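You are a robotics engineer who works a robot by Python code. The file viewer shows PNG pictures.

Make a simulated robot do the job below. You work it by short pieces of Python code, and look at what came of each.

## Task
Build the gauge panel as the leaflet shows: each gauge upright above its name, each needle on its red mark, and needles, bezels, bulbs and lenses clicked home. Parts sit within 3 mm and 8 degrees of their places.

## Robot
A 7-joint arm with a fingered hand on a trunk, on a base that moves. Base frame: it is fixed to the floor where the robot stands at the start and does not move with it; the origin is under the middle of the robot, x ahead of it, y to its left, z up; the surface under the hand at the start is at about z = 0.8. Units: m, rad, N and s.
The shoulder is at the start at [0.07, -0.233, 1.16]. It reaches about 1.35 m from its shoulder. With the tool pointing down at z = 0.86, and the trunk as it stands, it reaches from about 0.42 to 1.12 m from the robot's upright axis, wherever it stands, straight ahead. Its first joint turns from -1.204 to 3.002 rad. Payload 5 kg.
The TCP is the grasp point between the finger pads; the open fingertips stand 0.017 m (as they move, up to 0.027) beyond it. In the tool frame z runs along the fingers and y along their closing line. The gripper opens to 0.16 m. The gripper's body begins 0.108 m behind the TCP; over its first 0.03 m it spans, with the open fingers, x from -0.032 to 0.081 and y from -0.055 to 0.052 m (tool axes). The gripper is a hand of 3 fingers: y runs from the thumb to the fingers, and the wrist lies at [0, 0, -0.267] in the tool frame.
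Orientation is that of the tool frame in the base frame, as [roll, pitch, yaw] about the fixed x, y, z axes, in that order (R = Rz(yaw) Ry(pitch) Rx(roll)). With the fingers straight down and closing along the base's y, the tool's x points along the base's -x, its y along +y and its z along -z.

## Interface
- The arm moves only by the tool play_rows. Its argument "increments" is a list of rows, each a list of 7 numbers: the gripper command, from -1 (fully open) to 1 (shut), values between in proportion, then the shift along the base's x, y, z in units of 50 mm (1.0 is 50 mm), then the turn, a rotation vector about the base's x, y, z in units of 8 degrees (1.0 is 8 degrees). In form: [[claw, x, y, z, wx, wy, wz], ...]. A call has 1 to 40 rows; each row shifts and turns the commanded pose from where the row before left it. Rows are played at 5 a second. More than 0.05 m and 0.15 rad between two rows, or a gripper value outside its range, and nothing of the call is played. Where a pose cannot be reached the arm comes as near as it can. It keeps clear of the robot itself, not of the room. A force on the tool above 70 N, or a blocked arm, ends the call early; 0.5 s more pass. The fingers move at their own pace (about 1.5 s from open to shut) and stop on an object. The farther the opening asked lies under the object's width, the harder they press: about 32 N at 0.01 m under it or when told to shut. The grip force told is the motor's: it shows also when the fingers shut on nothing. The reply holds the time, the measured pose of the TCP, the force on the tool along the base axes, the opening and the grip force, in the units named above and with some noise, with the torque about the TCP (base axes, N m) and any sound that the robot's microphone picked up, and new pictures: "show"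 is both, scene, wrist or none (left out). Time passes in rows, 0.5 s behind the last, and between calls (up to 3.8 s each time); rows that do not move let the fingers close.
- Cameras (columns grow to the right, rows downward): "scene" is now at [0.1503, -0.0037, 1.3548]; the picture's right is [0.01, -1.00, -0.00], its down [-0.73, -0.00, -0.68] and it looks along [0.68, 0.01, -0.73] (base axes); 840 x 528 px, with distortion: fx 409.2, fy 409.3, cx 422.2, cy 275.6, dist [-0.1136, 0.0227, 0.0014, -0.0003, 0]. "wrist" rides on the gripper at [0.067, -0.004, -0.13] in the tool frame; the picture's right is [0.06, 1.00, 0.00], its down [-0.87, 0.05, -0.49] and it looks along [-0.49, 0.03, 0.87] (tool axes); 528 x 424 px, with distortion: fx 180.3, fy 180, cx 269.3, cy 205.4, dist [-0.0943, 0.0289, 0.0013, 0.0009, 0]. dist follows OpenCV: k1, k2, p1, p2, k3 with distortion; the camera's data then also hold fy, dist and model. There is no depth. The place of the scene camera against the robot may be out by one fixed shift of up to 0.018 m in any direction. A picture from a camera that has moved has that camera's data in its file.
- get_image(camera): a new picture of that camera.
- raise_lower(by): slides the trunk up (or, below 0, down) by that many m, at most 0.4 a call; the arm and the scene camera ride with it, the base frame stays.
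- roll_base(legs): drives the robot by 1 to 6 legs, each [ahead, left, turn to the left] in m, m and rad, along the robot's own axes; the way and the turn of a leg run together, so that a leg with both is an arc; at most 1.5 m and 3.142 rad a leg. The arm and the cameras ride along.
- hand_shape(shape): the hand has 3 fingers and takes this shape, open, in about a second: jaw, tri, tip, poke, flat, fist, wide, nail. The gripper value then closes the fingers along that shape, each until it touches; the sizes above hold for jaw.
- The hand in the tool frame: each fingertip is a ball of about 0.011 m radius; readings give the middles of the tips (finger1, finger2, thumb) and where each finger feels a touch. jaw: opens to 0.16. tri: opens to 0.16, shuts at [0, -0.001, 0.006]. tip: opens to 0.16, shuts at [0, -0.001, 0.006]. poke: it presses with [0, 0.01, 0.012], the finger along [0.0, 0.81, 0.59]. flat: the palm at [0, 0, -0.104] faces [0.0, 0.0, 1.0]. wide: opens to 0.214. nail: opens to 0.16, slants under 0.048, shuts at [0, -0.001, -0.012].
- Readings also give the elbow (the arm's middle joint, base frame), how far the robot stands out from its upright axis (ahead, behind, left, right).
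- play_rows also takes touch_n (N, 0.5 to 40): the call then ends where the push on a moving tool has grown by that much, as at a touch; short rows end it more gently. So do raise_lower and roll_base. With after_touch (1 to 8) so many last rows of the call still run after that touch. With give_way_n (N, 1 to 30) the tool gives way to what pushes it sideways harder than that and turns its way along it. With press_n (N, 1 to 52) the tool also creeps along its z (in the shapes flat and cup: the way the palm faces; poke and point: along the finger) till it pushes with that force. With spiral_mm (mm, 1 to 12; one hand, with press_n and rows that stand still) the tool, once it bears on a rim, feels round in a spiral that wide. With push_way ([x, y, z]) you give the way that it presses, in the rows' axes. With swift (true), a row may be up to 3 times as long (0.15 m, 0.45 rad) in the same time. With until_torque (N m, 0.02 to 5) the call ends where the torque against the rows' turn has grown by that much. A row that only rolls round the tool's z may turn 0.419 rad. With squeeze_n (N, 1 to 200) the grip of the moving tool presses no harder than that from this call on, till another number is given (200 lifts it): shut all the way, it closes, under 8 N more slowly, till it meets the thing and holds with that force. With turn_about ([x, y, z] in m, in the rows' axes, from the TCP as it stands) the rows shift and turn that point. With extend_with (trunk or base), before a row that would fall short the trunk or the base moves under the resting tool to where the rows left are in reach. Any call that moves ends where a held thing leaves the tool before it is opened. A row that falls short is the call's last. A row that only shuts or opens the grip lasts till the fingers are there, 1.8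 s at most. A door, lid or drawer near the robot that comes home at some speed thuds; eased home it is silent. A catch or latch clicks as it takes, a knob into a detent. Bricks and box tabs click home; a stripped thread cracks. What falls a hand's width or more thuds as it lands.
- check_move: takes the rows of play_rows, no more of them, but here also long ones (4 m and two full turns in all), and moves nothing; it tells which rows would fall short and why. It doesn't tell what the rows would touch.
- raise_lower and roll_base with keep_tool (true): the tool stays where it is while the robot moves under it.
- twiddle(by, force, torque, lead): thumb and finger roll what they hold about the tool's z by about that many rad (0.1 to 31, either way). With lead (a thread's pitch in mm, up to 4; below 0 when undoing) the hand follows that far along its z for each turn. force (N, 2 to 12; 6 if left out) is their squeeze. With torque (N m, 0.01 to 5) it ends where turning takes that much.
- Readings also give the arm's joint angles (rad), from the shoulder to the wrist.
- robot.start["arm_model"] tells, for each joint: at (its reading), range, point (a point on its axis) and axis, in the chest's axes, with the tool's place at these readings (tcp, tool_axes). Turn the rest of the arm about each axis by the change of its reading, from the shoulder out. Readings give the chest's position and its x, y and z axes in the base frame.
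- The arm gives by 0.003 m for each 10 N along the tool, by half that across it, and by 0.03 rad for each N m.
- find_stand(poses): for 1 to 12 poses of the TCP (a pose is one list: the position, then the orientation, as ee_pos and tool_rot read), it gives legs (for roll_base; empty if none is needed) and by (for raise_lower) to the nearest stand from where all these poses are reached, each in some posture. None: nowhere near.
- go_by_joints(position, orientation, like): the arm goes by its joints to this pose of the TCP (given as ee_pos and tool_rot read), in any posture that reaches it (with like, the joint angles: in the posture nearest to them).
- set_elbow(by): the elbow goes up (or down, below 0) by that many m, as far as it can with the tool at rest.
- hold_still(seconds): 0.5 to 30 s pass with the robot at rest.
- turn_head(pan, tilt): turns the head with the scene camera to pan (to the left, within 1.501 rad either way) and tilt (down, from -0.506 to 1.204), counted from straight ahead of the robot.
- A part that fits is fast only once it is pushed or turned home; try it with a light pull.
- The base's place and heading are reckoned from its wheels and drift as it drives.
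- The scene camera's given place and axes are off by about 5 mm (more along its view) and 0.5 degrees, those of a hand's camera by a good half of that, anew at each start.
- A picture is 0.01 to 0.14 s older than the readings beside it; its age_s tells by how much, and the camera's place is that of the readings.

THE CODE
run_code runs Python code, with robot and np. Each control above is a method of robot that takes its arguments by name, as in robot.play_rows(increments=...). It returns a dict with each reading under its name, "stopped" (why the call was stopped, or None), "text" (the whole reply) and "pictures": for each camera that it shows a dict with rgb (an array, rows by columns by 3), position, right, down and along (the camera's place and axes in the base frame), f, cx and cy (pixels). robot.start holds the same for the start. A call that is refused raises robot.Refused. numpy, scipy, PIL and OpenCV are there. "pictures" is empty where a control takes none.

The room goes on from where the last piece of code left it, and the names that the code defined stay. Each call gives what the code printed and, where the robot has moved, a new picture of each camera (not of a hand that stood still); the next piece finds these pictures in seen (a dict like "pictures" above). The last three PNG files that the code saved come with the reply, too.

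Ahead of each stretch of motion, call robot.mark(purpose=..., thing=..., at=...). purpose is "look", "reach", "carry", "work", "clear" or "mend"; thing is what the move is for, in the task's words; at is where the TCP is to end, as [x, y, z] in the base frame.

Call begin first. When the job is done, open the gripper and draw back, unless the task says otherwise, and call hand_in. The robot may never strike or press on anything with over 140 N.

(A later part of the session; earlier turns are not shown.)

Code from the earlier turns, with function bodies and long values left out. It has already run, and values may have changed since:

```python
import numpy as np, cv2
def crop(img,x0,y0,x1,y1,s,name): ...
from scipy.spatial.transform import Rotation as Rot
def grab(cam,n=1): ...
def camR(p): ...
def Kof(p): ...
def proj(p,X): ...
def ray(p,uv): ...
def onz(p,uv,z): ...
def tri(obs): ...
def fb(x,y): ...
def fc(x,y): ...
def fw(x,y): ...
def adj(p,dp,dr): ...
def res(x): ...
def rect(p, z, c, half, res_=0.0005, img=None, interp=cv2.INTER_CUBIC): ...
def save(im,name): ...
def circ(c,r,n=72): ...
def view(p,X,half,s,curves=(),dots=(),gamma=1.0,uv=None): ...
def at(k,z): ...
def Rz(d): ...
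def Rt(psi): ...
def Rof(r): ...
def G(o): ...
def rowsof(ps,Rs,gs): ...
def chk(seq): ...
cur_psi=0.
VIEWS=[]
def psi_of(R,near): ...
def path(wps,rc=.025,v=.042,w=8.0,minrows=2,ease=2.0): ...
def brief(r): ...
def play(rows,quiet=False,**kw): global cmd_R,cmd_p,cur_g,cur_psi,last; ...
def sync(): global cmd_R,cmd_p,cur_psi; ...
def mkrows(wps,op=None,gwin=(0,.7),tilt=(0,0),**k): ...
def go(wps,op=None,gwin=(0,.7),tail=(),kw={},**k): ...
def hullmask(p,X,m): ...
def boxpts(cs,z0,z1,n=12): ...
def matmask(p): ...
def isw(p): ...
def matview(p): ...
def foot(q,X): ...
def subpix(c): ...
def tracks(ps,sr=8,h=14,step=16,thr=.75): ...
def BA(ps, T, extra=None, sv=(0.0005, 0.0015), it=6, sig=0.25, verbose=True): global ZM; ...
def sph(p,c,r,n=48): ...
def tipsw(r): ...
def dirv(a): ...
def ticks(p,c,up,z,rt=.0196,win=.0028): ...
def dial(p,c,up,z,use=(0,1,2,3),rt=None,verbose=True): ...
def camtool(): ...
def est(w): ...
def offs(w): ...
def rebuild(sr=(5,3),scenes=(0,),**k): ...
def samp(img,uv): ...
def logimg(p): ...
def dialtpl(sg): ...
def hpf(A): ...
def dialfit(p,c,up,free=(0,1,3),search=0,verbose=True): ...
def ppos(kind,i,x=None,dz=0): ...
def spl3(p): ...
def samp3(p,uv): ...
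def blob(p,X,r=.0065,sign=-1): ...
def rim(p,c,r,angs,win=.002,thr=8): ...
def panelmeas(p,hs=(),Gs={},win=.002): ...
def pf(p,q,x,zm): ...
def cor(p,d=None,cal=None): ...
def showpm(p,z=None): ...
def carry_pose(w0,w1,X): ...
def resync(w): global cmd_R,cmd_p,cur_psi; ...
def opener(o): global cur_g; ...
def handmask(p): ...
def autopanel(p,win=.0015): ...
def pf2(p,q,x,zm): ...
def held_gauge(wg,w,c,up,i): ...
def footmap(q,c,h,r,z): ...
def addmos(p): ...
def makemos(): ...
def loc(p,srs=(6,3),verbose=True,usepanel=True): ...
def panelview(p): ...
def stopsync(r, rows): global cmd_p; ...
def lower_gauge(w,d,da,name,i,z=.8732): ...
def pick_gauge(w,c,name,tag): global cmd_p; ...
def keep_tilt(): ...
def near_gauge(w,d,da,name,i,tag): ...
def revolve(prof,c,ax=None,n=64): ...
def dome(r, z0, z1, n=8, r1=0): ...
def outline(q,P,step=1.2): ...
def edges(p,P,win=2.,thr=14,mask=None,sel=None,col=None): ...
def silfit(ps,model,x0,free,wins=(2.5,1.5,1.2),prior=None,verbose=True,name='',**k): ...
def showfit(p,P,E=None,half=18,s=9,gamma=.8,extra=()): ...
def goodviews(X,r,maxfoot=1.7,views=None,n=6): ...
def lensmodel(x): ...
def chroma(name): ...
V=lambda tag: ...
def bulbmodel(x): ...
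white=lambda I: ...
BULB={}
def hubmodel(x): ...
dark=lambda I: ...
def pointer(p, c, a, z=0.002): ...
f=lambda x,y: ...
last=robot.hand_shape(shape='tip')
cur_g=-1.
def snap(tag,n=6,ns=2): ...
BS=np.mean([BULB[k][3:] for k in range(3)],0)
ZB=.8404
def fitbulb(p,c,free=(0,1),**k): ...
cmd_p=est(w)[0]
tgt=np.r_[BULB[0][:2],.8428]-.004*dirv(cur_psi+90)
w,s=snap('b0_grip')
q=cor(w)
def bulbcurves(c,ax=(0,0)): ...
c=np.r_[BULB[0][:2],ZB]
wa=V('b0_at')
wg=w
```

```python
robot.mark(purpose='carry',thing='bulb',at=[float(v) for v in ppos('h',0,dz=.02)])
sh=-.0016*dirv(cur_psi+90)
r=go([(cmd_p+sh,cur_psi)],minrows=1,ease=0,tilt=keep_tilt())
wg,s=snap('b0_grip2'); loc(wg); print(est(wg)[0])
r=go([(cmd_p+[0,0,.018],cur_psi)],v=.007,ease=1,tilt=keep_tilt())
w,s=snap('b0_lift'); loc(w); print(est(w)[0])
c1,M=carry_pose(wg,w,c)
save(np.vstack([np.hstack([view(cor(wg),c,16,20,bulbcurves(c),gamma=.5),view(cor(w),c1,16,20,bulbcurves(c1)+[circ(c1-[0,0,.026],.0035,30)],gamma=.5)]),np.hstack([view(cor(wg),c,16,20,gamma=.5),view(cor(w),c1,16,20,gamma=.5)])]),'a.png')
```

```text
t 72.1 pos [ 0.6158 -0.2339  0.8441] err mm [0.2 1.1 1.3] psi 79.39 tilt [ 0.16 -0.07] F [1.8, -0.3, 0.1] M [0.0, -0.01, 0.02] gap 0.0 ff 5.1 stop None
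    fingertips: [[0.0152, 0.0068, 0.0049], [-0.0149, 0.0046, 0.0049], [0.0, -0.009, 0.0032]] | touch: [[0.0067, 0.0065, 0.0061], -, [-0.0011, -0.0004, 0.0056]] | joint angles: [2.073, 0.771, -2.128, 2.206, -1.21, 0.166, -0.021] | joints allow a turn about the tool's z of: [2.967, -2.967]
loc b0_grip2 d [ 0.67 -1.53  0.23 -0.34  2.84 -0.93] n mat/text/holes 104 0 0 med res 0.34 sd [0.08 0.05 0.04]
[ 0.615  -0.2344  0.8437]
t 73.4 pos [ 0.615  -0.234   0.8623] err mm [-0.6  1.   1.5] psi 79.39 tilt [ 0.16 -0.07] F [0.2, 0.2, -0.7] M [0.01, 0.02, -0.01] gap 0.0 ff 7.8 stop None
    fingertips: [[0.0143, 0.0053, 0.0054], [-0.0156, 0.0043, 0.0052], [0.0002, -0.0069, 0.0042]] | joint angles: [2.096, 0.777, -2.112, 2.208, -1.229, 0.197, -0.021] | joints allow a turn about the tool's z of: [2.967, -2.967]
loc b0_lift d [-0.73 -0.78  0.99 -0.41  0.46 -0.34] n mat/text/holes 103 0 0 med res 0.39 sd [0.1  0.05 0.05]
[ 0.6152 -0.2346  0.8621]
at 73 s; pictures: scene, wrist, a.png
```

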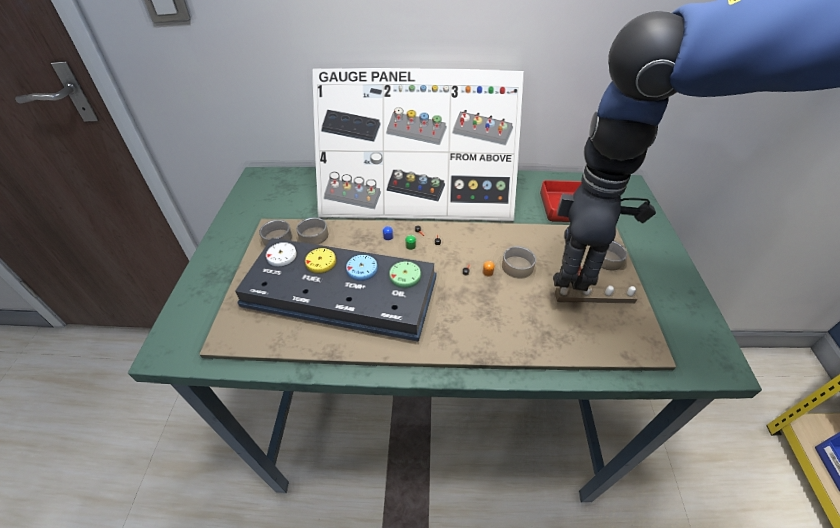

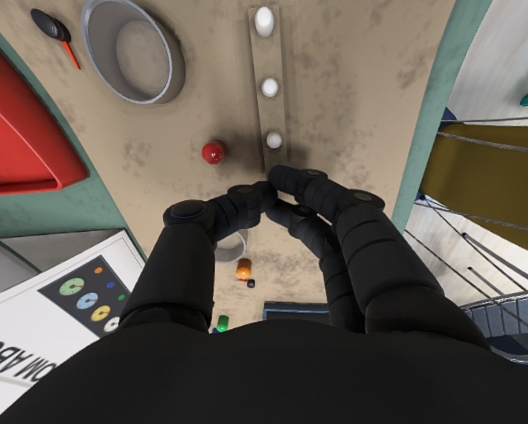

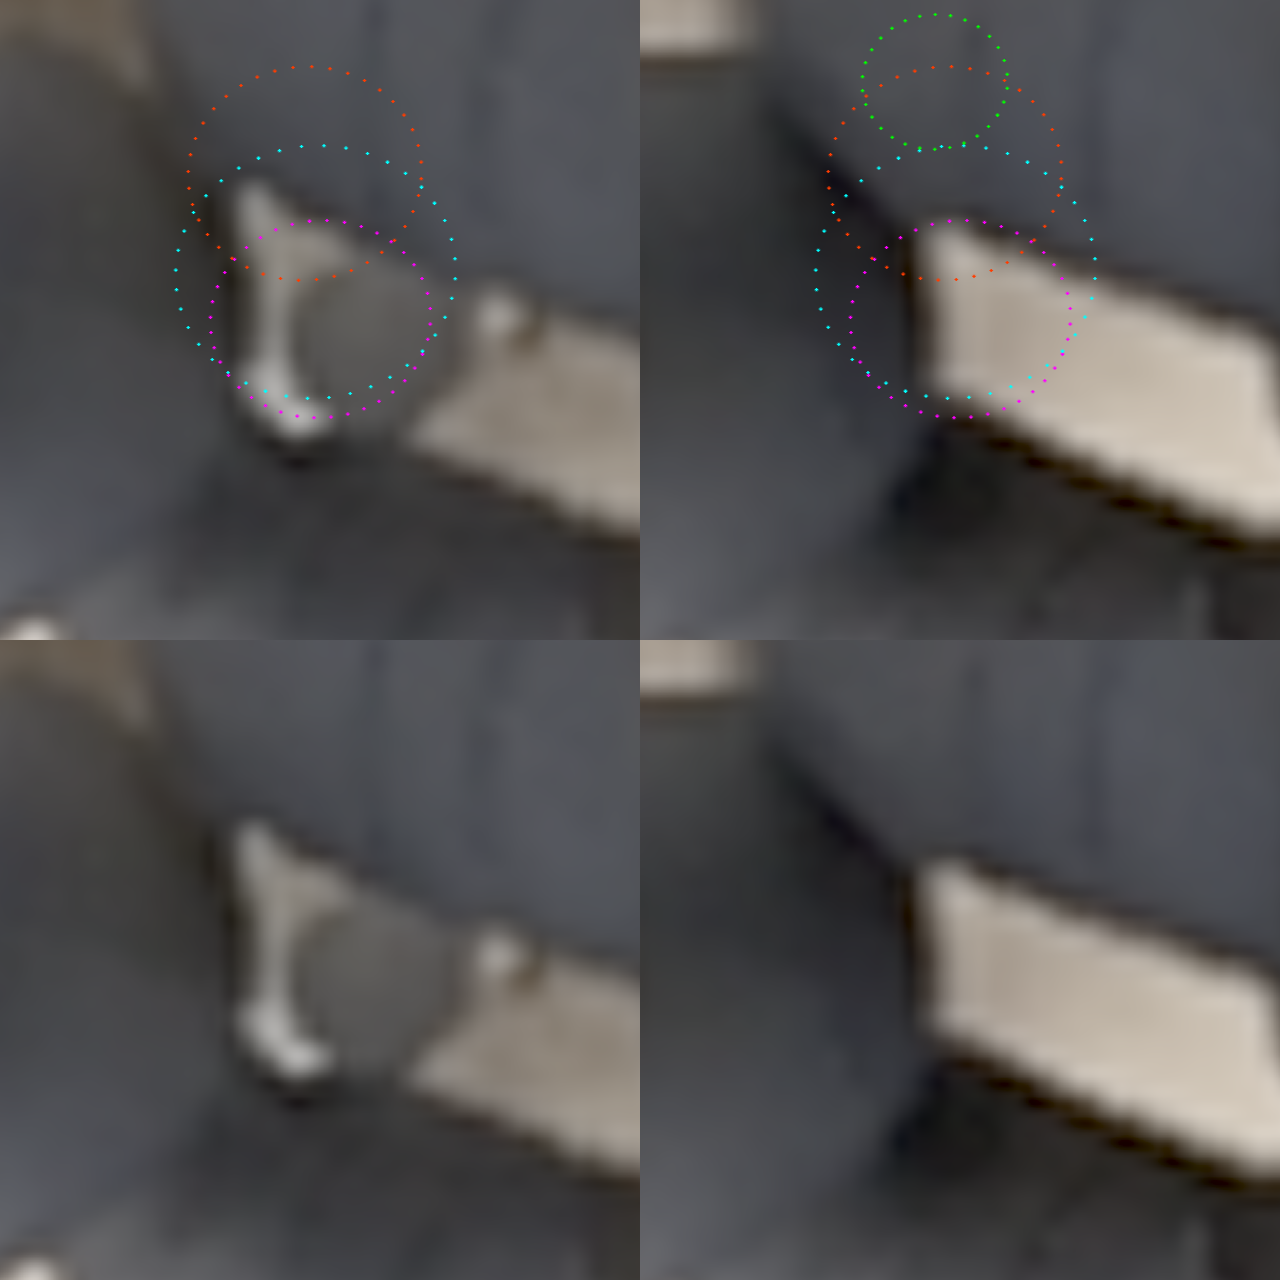

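```python
def tcp_for(obj,psi,off): return np.array(obj,float)-Rt(psi)@np.array([off[0],off[1],0])
cmd_p=est(w)[0]; PIN=(.0075,-.0008)
tgt=tcp_for(np.r_[BULB[0][:2],.8428],cur_psi,PIN)
robot.mark(purpose='mend',thing='bulb',at=list(map(float,tgt)))
r=go([(np.r_[tgt[:2],cmd_p[2]],cur_psi)],op=.022,gwin=(0,.3),v=.005,ease=1,tilt=keep_tilt())
w,s=snap('b0_hover2'); loc(w); print(est(w)[0],tgt)
c=np.r_[BULB[0][:2],ZB]; c2,E=fitbulb(w,c)
save(np.hstack([view(cor(w),c,20,16,bulbcurves(c),gamma=.6),view(cor(w),c,20,16,gamma=.6)]),'a.png')
for k in (1,2,3): fitbulb(w,np.r_[BULB[k][:2],ZB]); print(BULB[k][:2])
```

```text
t 74.3 pos [ 0.6101 -0.2262  0.8622] err mm [-0.5  0.3  0.1] psi 79.39 tilt [ 0.14 -0.18] F [-0.3, -0.3, 0.7] M [0.02, 0.0, 0.03] gap 0.0216 ff 0.0 stop None
    fingertips: [[0.0151, 0.0205, 0.0061], [-0.0155, 0.0208, 0.006], [-0.0004, -0.0237, 0.0046]] | joint angles: [2.093, 0.766, -2.103, 2.22, -1.229, 0.194, 0.002] | joints allow a turn about the tool's z of: [2.967, -2.967]
loc b0_hover2 d [ 0.36  0.02  0.33  1.33  1.95 -0.27] n mat/text/holes 129 0 0 med res 0.37 sd [0.09 0.05 0.05]
[ 0.6104 -0.2272  0.8621] [ 0.6106 -0.2265  0.8428]
bulb [ 609.45 -234.78  840.4     5.93    4.59    4.13   12.16    5.21   14.66] sd [0.12 0.13] n [38] med px 0.26
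bulb [ 608.84 -274.06  840.4     5.93    4.59    4.13   12.16    5.21   14.66] sd [0.09 0.08] n [40] med px 0.15
[ 0.609 -0.274]
bulb [ 608.06 -313.8   840.4     5.93    4.59    4.13   12.16    5.21   14.66] sd [0.06 0.08] n [47] med px 0.17
[ 0.608  -0.3139]
bulb [ 606.77 -353.39  840.4     5.93    4.59    4.13   12.16    5.21   14.66] sd [0.06 0.07] n [41] med px 0.14
[ 0.607 -0.354]
at 74 s; pictures: scene, wrist, a.png
```

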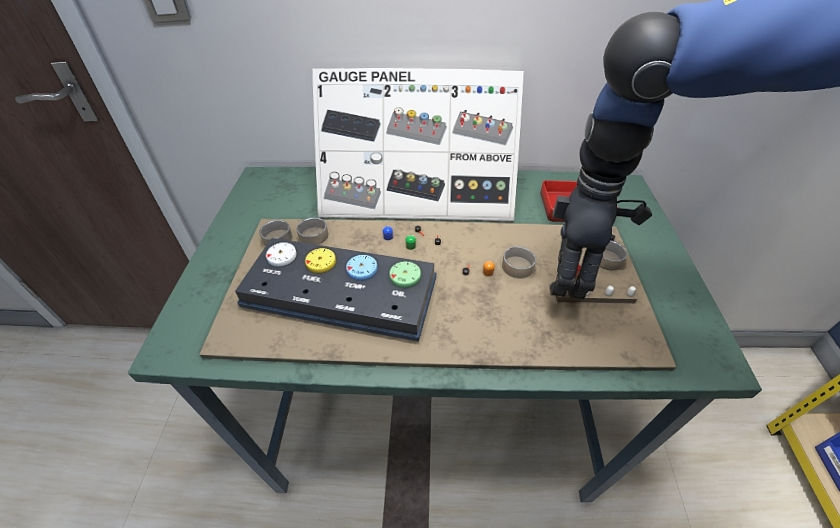

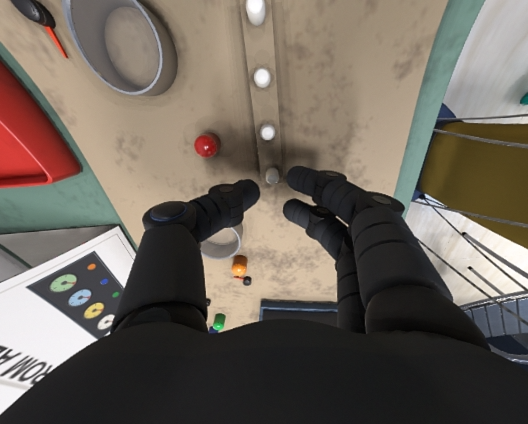

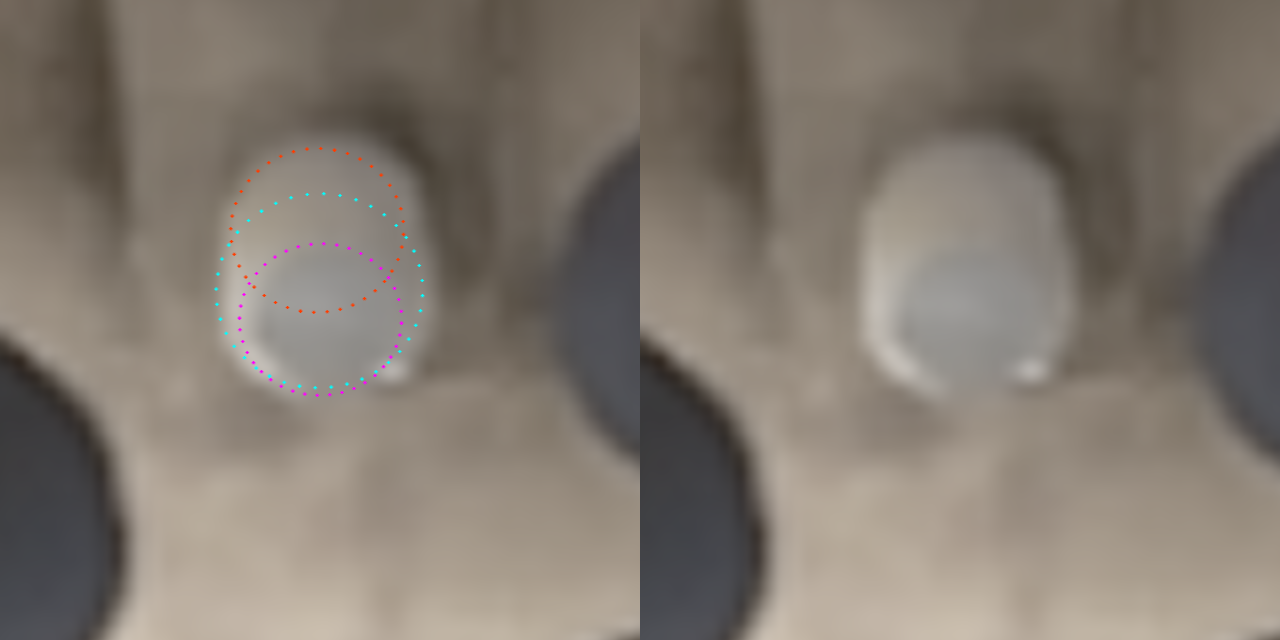

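```python
c=np.array([.6095,-.2344,ZB]); cmd_p=est(w)[0]
tgt=tcp_for(np.r_[c[:2],.8428],cur_psi,PIN)
r=go([(tgt+[0,0,.012],cur_psi),(tgt,cur_psi)],op=.016,v=.008,rc=.004,gwin=(.3,1),tilt=keep_tilt())
wa,s=snap('b0_at2'); loc(wa); P_,R_=est(wa); o_=R_.T@(c-P_); print(P_,o_)
if abs(o_[0]-PIN[0])<.001 and abs(o_[1]-PIN[1])<.0012:
    r=play([[1,0,0,0,0,0,0]],squeeze_n=6)
    wg,s=snap('b0_grip3'); loc(wg); print(est(wg)[0])
    save(np.vstack([np.hstack([view(cor(p),c,20,16,bulbcurves(c),gamma=.5) for p in (wa,wg)]),np.hstack([view(cor(p),c,20,16,gamma=.5) for p in (wa,wg)])]),'a.png')
```

```text
t 75.8 pos [ 0.6122 -0.2259  0.8424] err mm [ 2.2  1.  -0.4] psi 79.39 tilt [ 0.16 -0.07] F [-0.1, -0.6, -0.2] M [0.0, 0.02, 0.0] gap 0.0168 ff 0.1 stop None
    fingertips: [[0.0152, 0.0178, 0.005], [-0.0154, 0.0156, 0.0048], [-0.0003, -0.0168, 0.0023]] | joint angles: [2.068, 0.761, -2.122, 2.213, -1.208, 0.162, 0.0] | joints allow a turn about the tool's z of: [2.967, -2.967]
loc b0_at2 d [ 0.58 -0.65 -0.38  0.62  2.35 -0.73] n mat/text/holes 122 0 0 med res 0.35 sd [0.07 0.04 0.04]
[ 0.6114 -0.2267  0.8427] [0.0079 0.0005 0.0023]
at 76 s; pictures: scene, wrist
```

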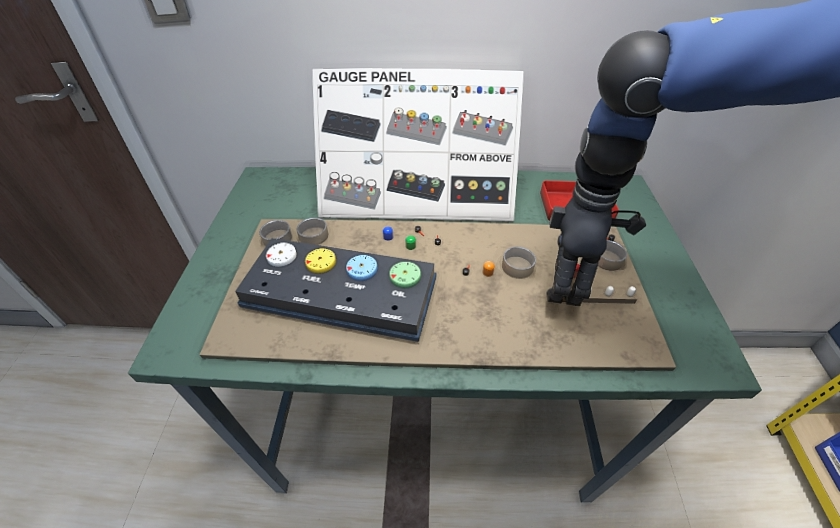

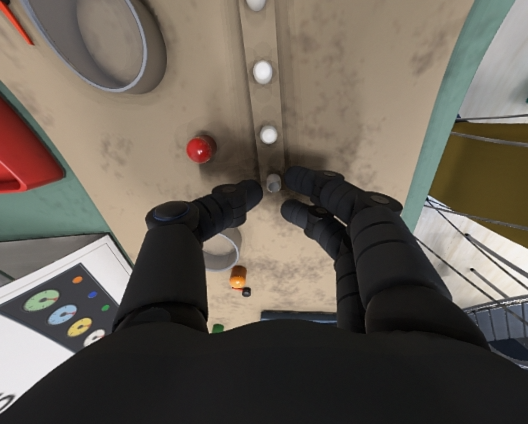

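```python
r=play([[1,0,0,0,0,0,0]],squeeze_n=6)
wg,s=snap('b0_grip3'); loc(wg); print(est(wg)[0])
save(np.vstack([np.hstack([view(cor(p),c,20,16,bulbcurves(c),gamma=.5) for p in (wa,wg)]),np.hstack([view(cor(p),c,20,16,gamma=.5) for p in (wa,wg)])]),'a.png')
```

```text
t 76.9 pos [ 0.6123 -0.2259  0.8427] err mm [ 2.3  1.  -0.1] psi 79.39 tilt [ 0.16 -0.07] F [0.2, 0.5, 0.4] M [0.0, 0.02, 0.02] gap 0.0024 ff 5.8 stop None
    mean force: [0.15, 0.02, 0.33] | fingertips: [[0.0152, 0.0142, 0.0075], [-0.0145, 0.0085, 0.005], [0.0008, -0.0134, 0.0056]] | touch: [[0.0106, 0.007, 0.0067], -, [0.0049, -0.0039, 0.0057]] | joint angles: [2.068, 0.761, -2.122, 2.213, -1.208, 0.162, 0.0] | joints allow a turn about the tool's z of: [2.967, -2.967]
loc b0_grip3 d [ 0.57 -0.56 -0.46  0.64  2.08 -0.5 ] n mat/text/holes 110 0 0 med res 0.36 sd [0.07 0.04 0.04]
[ 0.6116 -0.2267  0.843 ]
at 77 s; pictures: scene, wrist, a.png
```

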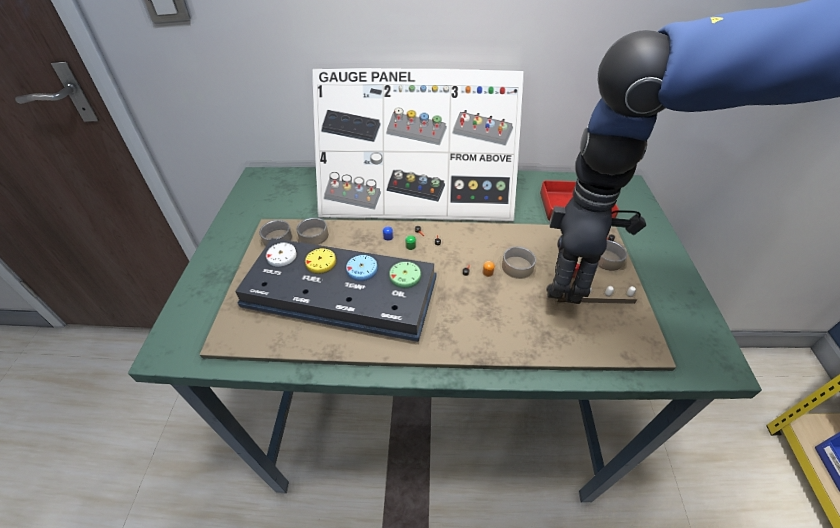

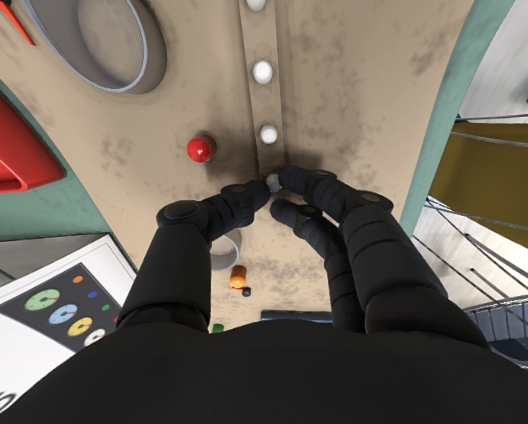

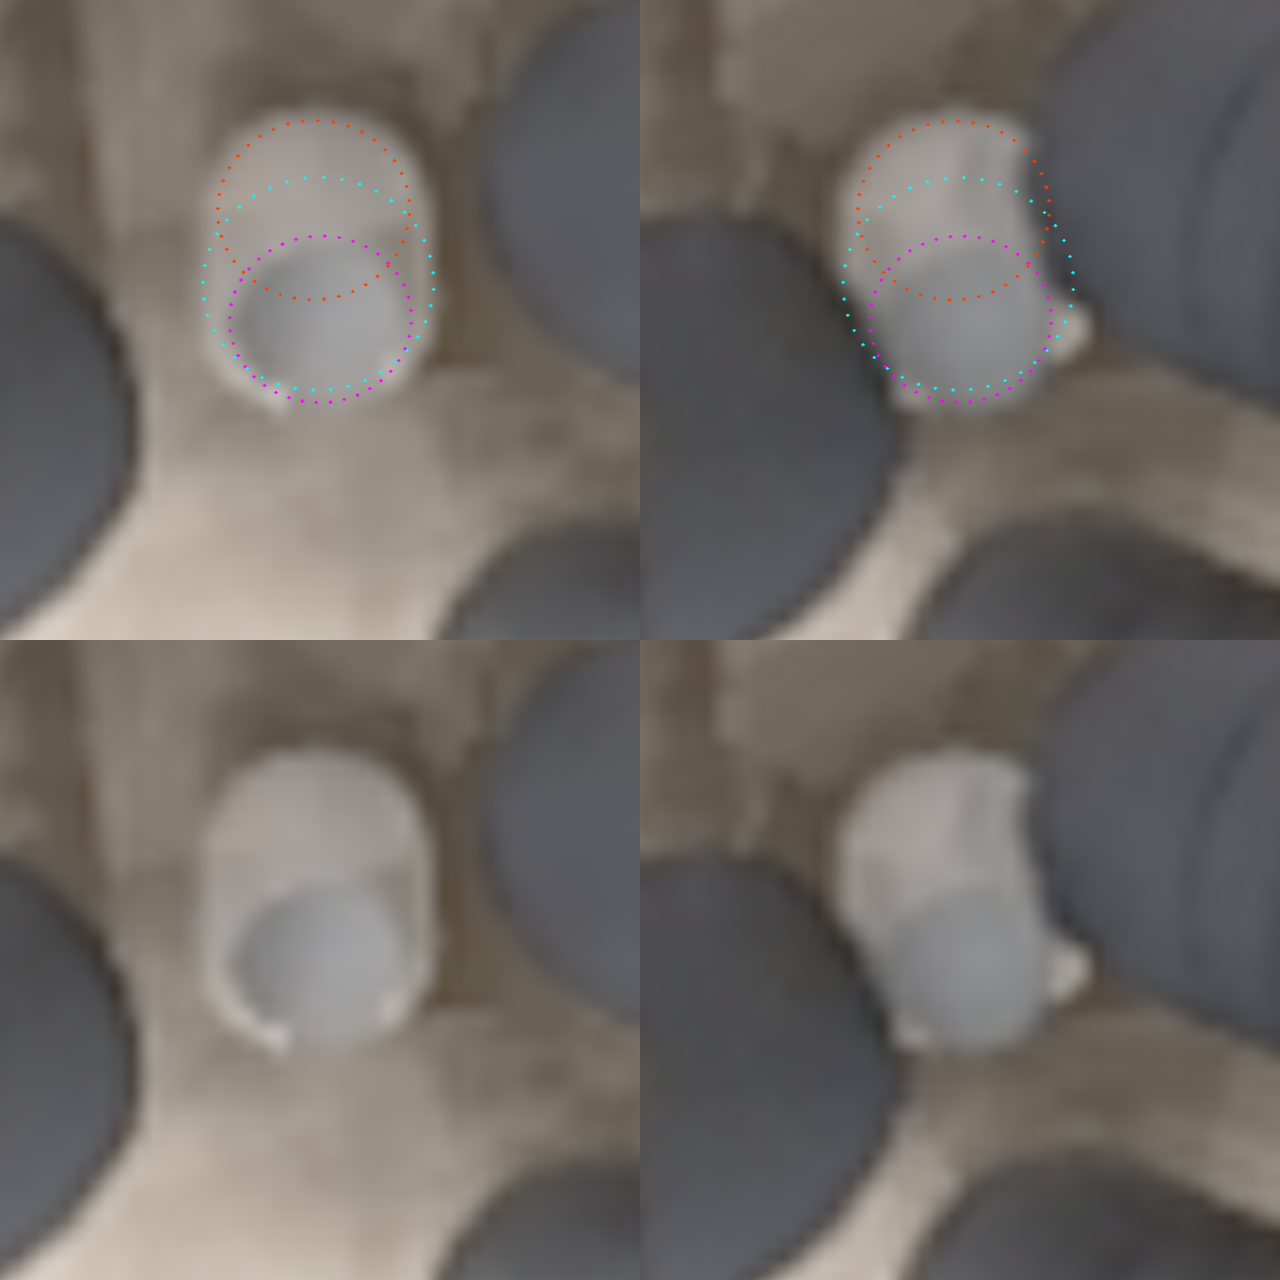

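```python
robot.mark(purpose='carry',thing='bulb',at=[float(v) for v in ppos('h',0,dz=.02)])
r=go([(cmd_p+[0,0,.022],cur_psi)],v=.008,ease=1,tilt=keep_tilt())
w,s=snap('b0_lift2'); loc(w); print(est(w)[0])
c1,M=carry_pose(wg,w,c)
save(np.vstack([np.hstack([view(cor(wg),c,20,16,bulbcurves(c),gamma=.5),view(cor(w),c1,20,16,bulbcurves(c1)+[circ(c1-[0,0,.026],.0035,30)],gamma=.5)]),np.hstack([view(cor(wg),c,20,16,gamma=.5),view(cor(w),c1,20,16,gamma=.5)])]),'a.png')
loc(s); save(view(cor(s),c1-[0,0,.015],25,16,gamma=.6),'b.png')
```

```text
t 78.1 pos [ 0.6099 -0.2271  0.8642] err mm [-0.1 -0.2 -0.6] psi 79.39 tilt [ 0.16 -0.07] F [0.5, -0.2, 0.5] M [-0.01, -0.02, 0.0] gap 0.0027 ff 5.7 stop None
    fingertips: [[0.0152, 0.0142, 0.0075], [-0.0145, 0.0075, 0.0039], [-0.0004, -0.0113, 0.0044]] | touch: [[0.01, 0.0073, 0.0066], -, [0.0046, -0.0044, 0.0057]] | joint angles: [2.094, 0.768, -2.103, 2.22, -1.229, 0.197, 0.0] | joints allow a turn about the tool's z of: [2.967, -2.967]
loc b0_lift2 d [-0.15 -0.08 -0.99  1.07  1.29 -0.54] n mat/text/holes 116 0 0 med res 0.38 sd [0.09 0.05 0.05]
[ 0.6102 -0.2272  0.8637]
loc b0_lift2 d [ 0.09  0.08  0.14 -0.26  0.35 -0.13] n mat/text/holes 293 0 0 med res 0.28 sd [0.2  0.2  0.15]
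at 78 s; pictures: scene, wrist, a.png, b.png
```

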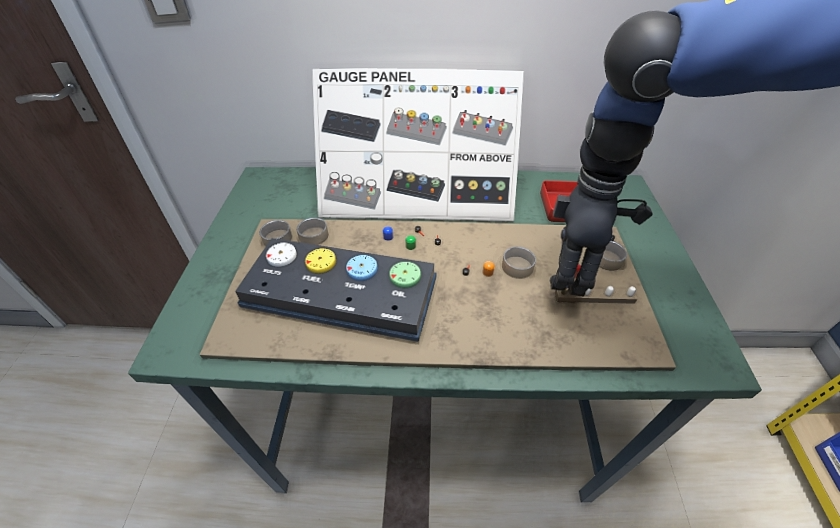

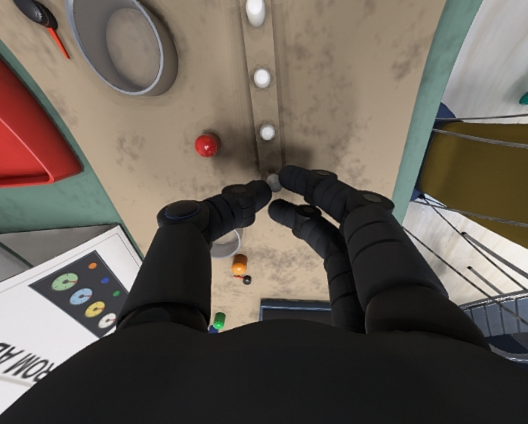

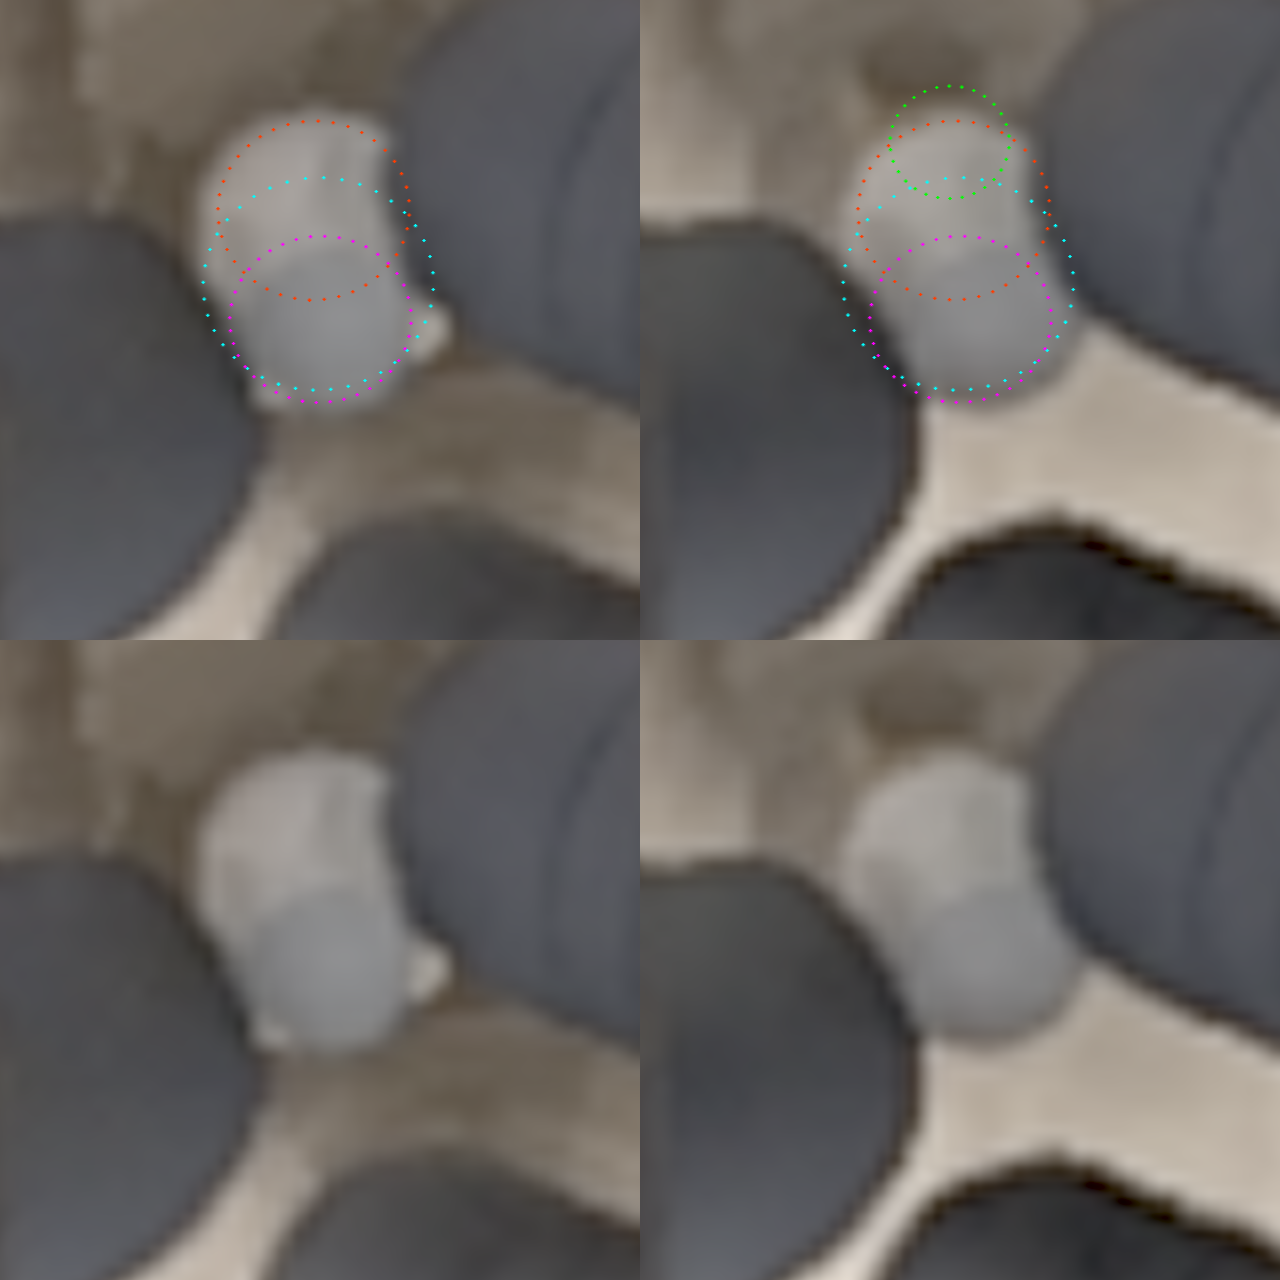

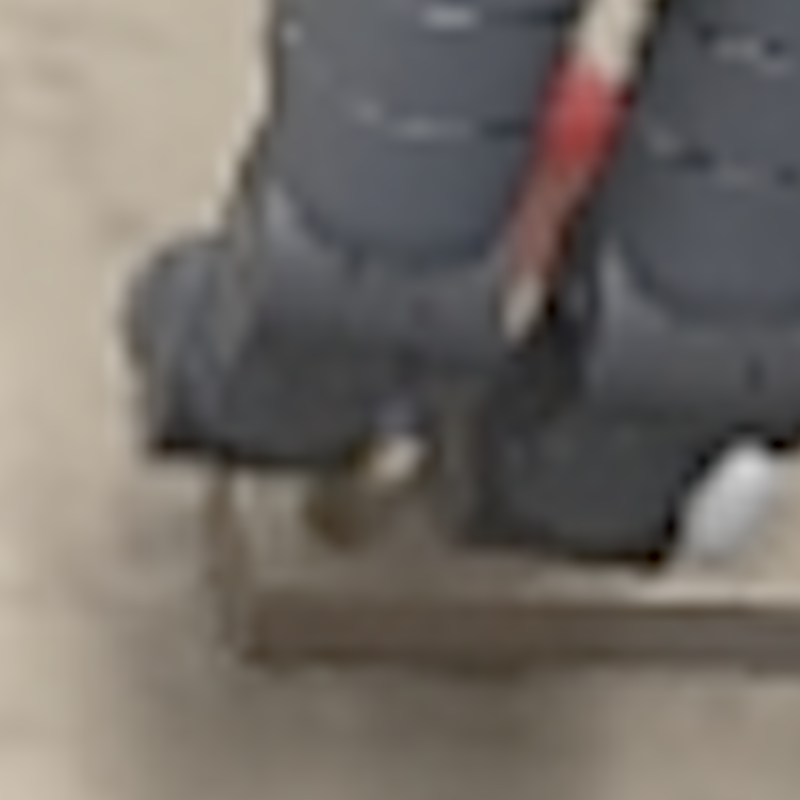

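```python
def inhand(wg,c): P_,R_=est(wg); return R_.T@(np.array(c)-P_)
ih=inhand(wg,c)+[0,.0005,0]; print(ih)
t=tcp_for(ppos('h',0),cur_psi,ih)
r=go([((cmd_p[0],cmd_p[1],.915),cur_psi),((t[0],t[1],.92),cur_psi),((t[0],t[1],.891),cur_psi)],rc=[.03,.02],v=.04,ease=2.5,tilt=keep_tilt())
BH=(.016,-.002,.03)
w,s=snap('b0_over'); w['held']=BH; loc(w); print(est(w)[0],offs(w))
c1,M=carry_pose(wg,w,c); print(c1,ppos('h',0),M[:,2])
save(np.hstack([view(cor(w),c1,20,16,bulbcurves(c1)+[circ(c1-[0,0,.026],.0035,30),circ(ppos('h',0),.004,30)],gamma=.5),view(cor(w),c1,20,16,gamma=.5)]),'a.png')
loc(s); save(np.hstack([view(cor(s),c1-[0,0,.015],20,16,[circ(c1-[0,0,.026],.0035,20),circ(ppos('h',0),.004,20)],gamma=.5),view(cor(s),c1-[0,0,.015],20,16,gamma=.5)]),'b.png')
```

```text
[0.008  0.0011 0.0025]
t 81.9 pos [0.6038 0.2883 0.8909] err mm [ 0.7  2.5 -0.1] psi 79.39 tilt [ 0.16 -0.07] F [0.7, -0.8, -0.3] M [0.05, 0.01, 0.0] gap 0.002 ff 5.9 stop None
    fingertips: [[0.0152, 0.0142, 0.0075], [-0.0145, 0.0075, 0.0039], [0.0007, -0.0119, 0.0048]] | touch: [[0.0101, 0.0075, 0.0074], -, [0.0052, -0.0042, 0.0058]] | joint angles: [2.005, -0.131, -1.854, 1.695, -1.18, 0.38, 0.454] | joints allow a turn about the tool's z of: [2.618, -3.142]
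loc b0_over d [ 0.63 -0.62  0.34  2.9  -0.35 -1.63] n mat/text/holes 49 40 1 med res 0.56 sd [0.07 0.15 0.04]
[0.6036 0.2875 0.8916] (array([-0.0005, -0.0016, -0.0006]), np.float64(0.6151808167585813), array([ 0.2212, -0.0654]))
[0.6016 0.2797 0.889 ] [0.6007 0.2782 0.8542] [-0.0009 -0.0013  1.    ]
loc b0_over d [ 0.54  0.06  0.18 -0.26  0.59 -0.26] n mat/text/holes 314 0 0 med res 0.29 sd [0.18 0.19 0.14]
at 82 s; pictures: scene, wrist, a.png, b.png
```

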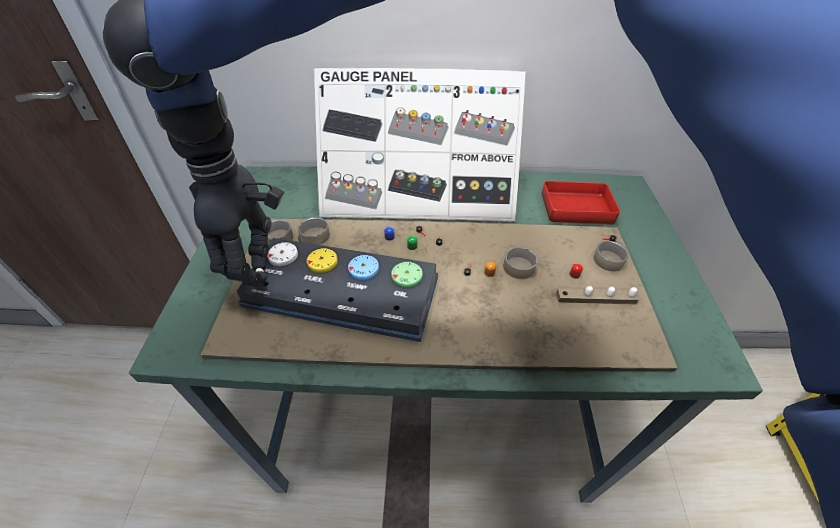

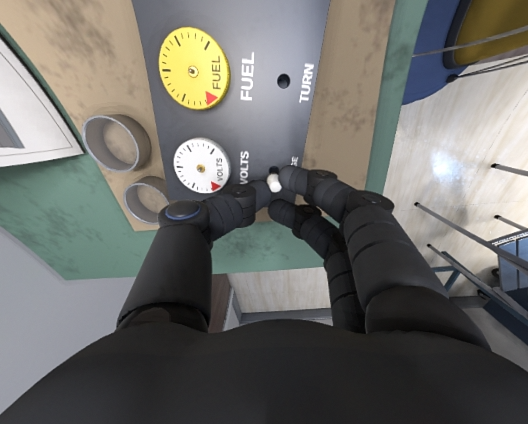

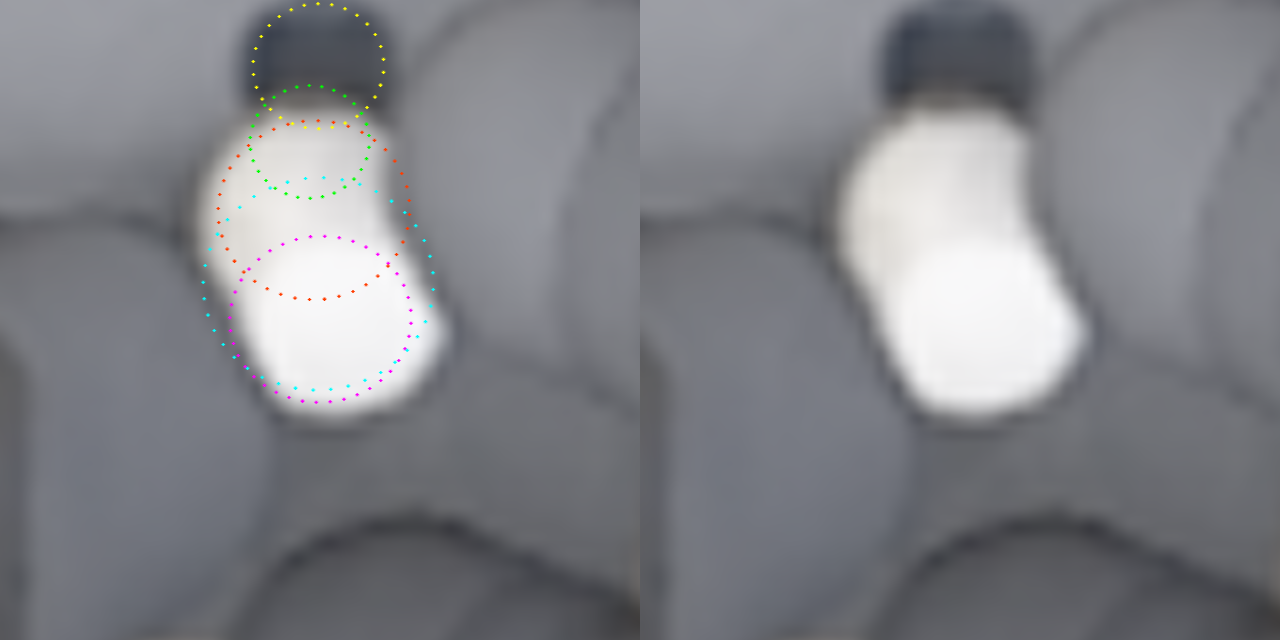

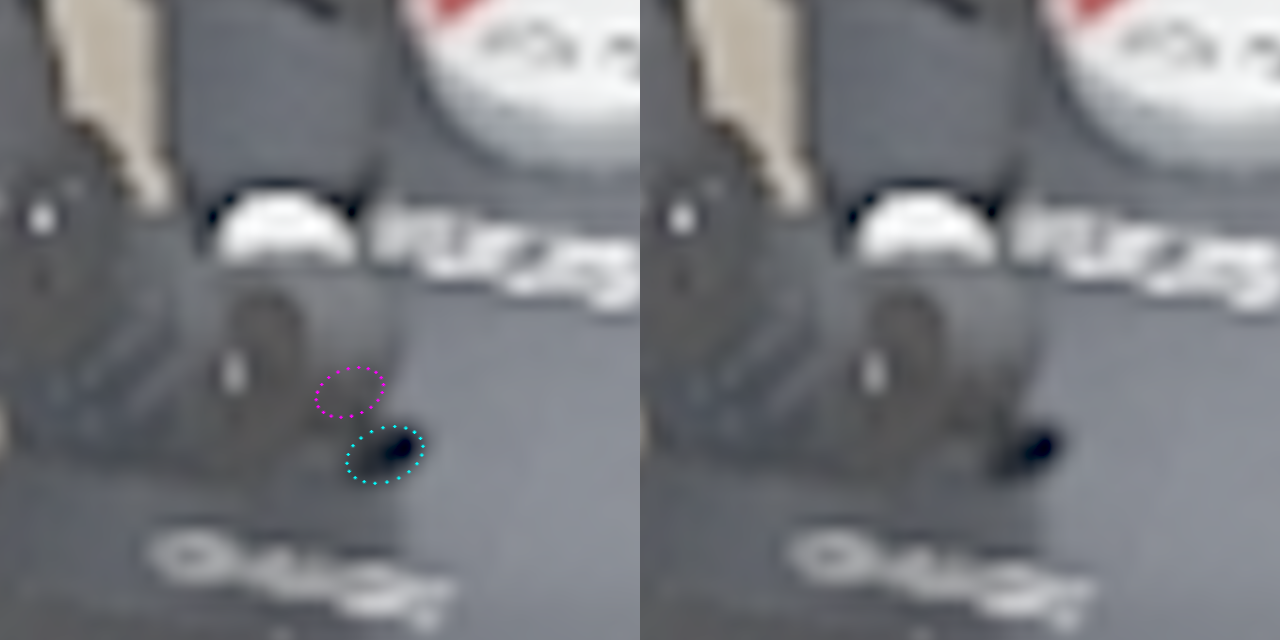

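```python
d=np.array([-.0006,-.0015,0]); p0=cmd_p.copy(); z0=est(w)[0][2]
rows=mkrows([(p0+d+[0,0,-.003],cur_psi),(p0+d+[0,0,.8735-z0],cur_psi)],v=.002,rc=.001,ease=.5,tilt=keep_tilt())
r=play(rows,touch_n=3)
w,s=snap('b0_in'); w['held']=BH; loc(w); print(est(w)[0],offs(w))
c1,M=carry_pose(wg,w,c); print(c1,ppos('h',0))
save(np.hstack([view(cor(w),c1,20,16,bulbcurves(c1)+[circ(c1-[0,0,.026],.0035,30),circ(ppos('h',0),.0045,30)],gamma=.5),view(cor(w),c1,20,16,gamma=.5)]),'a.png')
```

```text
t 84.1 pos [0.6027 0.2857 0.8723] err mm [ 0.2  1.4 -0.6] psi 79.39 tilt [ 0.14 -0.18] F [2.1, -1.7, 1.8] M [-0.05, 0.01, -0.01] gap 0.002 ff 6.2 stop None
    fingertips: [[0.0152, 0.0126, 0.0057], [-0.0145, 0.0075, 0.0039], [-0.0001, -0.0137, 0.0052]] | touch: [[0.0109, 0.0066, 0.0066], -, [0.0041, -0.0043, 0.0058]] | joint angles: [1.983, -0.133, -1.868, 1.7, -1.171, 0.354, 0.459] | joints allow a turn about the tool's z of: [2.618, -3.142] | heard: snap
loc b0_in d [ 0.18 -0.44 -0.34  5.94 -1.69 -0.87] n mat/text/holes 42 38 1 med res 0.61 sd [0.06 0.12 0.04]
[0.6024 0.2852 0.874 ] (array([ 0.0001, -0.0009, -0.001 ]), np.float64(0.6436691762744289), array([ 0.4291, -0.1914]))
[0.6003 0.2775 0.8714] [0.6007 0.2782 0.8542]
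at 84 s; pictures: scene, wrist, a.png
```

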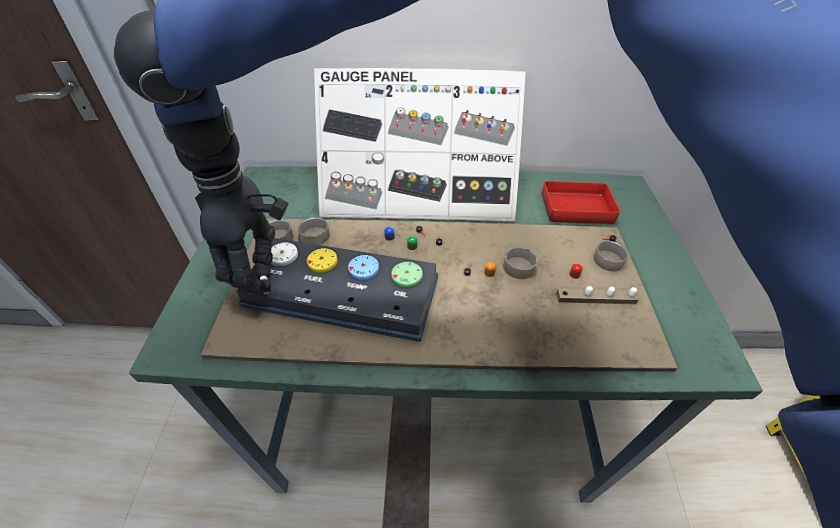

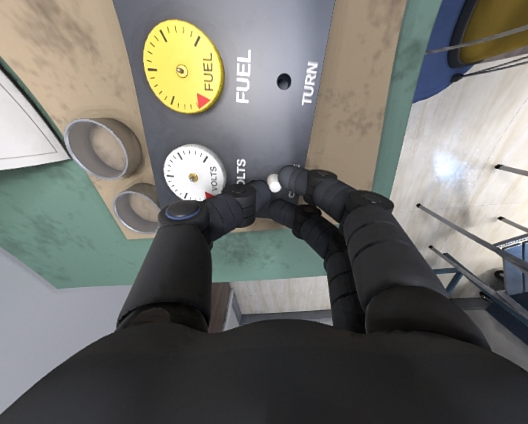

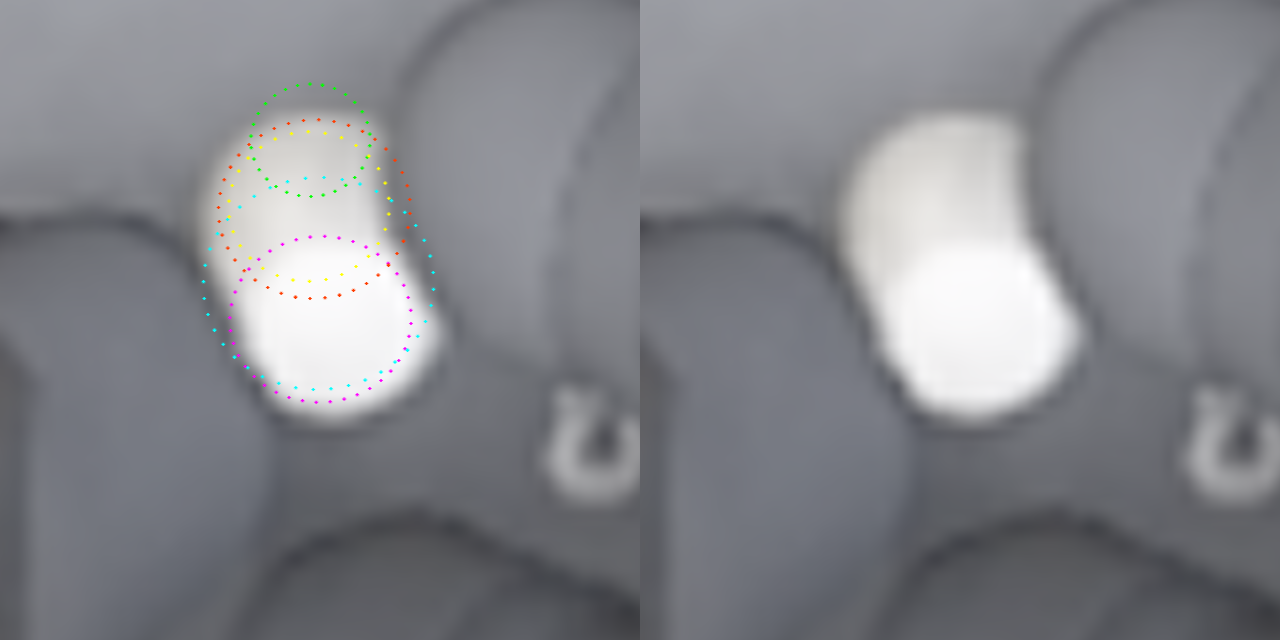

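```python
def pull(dz=.0018,name='',still=3):
    robot.mark(purpose='work',thing=name,at=[float(v) for v in cmd_p+[0,0,dz]])
    r=play([[cur_g,0,0,dz/.05/2,0,0,0]]*2+[[cur_g,0,0,0,0,0,0]]*still); return r
r=pull(name='bulb')
w,s=snap('b0_pull'); w['held']=BH; loc(w); print(est(w)[0])
c1=ppos('h',0,dz=.0173)
save(np.hstack([view(cor(p),c1,20,16,bulbcurves(c1),gamma=.5) for p in (V('b0_in'),w)]),'a.png')
```

```text
t 85.2 pos [0.6032 0.2856 0.8726] err mm [ 0.7  1.3 -2.1] psi 79.39 tilt [ 0.16 -0.07] F [-0.5, -0.7, -2.2] M [0.04, 0.01, 0.0] gap 0.0019 ff 5.7 stop None
    mean force: [0.46, 0.28, -2.22] | fingertips: [[0.0152, 0.0126, 0.0057], [-0.0145, 0.0075, 0.0039], [-0.0001, -0.0137, 0.0052]] | touch: [[0.0101, 0.0064, 0.0074], -, [0.0042, -0.0048, 0.0066]] | joint angles: [1.983, -0.131, -1.866, 1.7, -1.171, 0.354, 0.457] | joints allow a turn about the tool's z of: [2.618, -3.142]
loc b0_pull d [-1.14 -1.88  0.34  5.21  0.18 -0.44] n mat/text/holes 41 34 1 med res 0.64 sd [0.06 0.13 0.04]
[0.603  0.2855 0.8737]
at 85 s; pictures: scene, wrist, a.png
```

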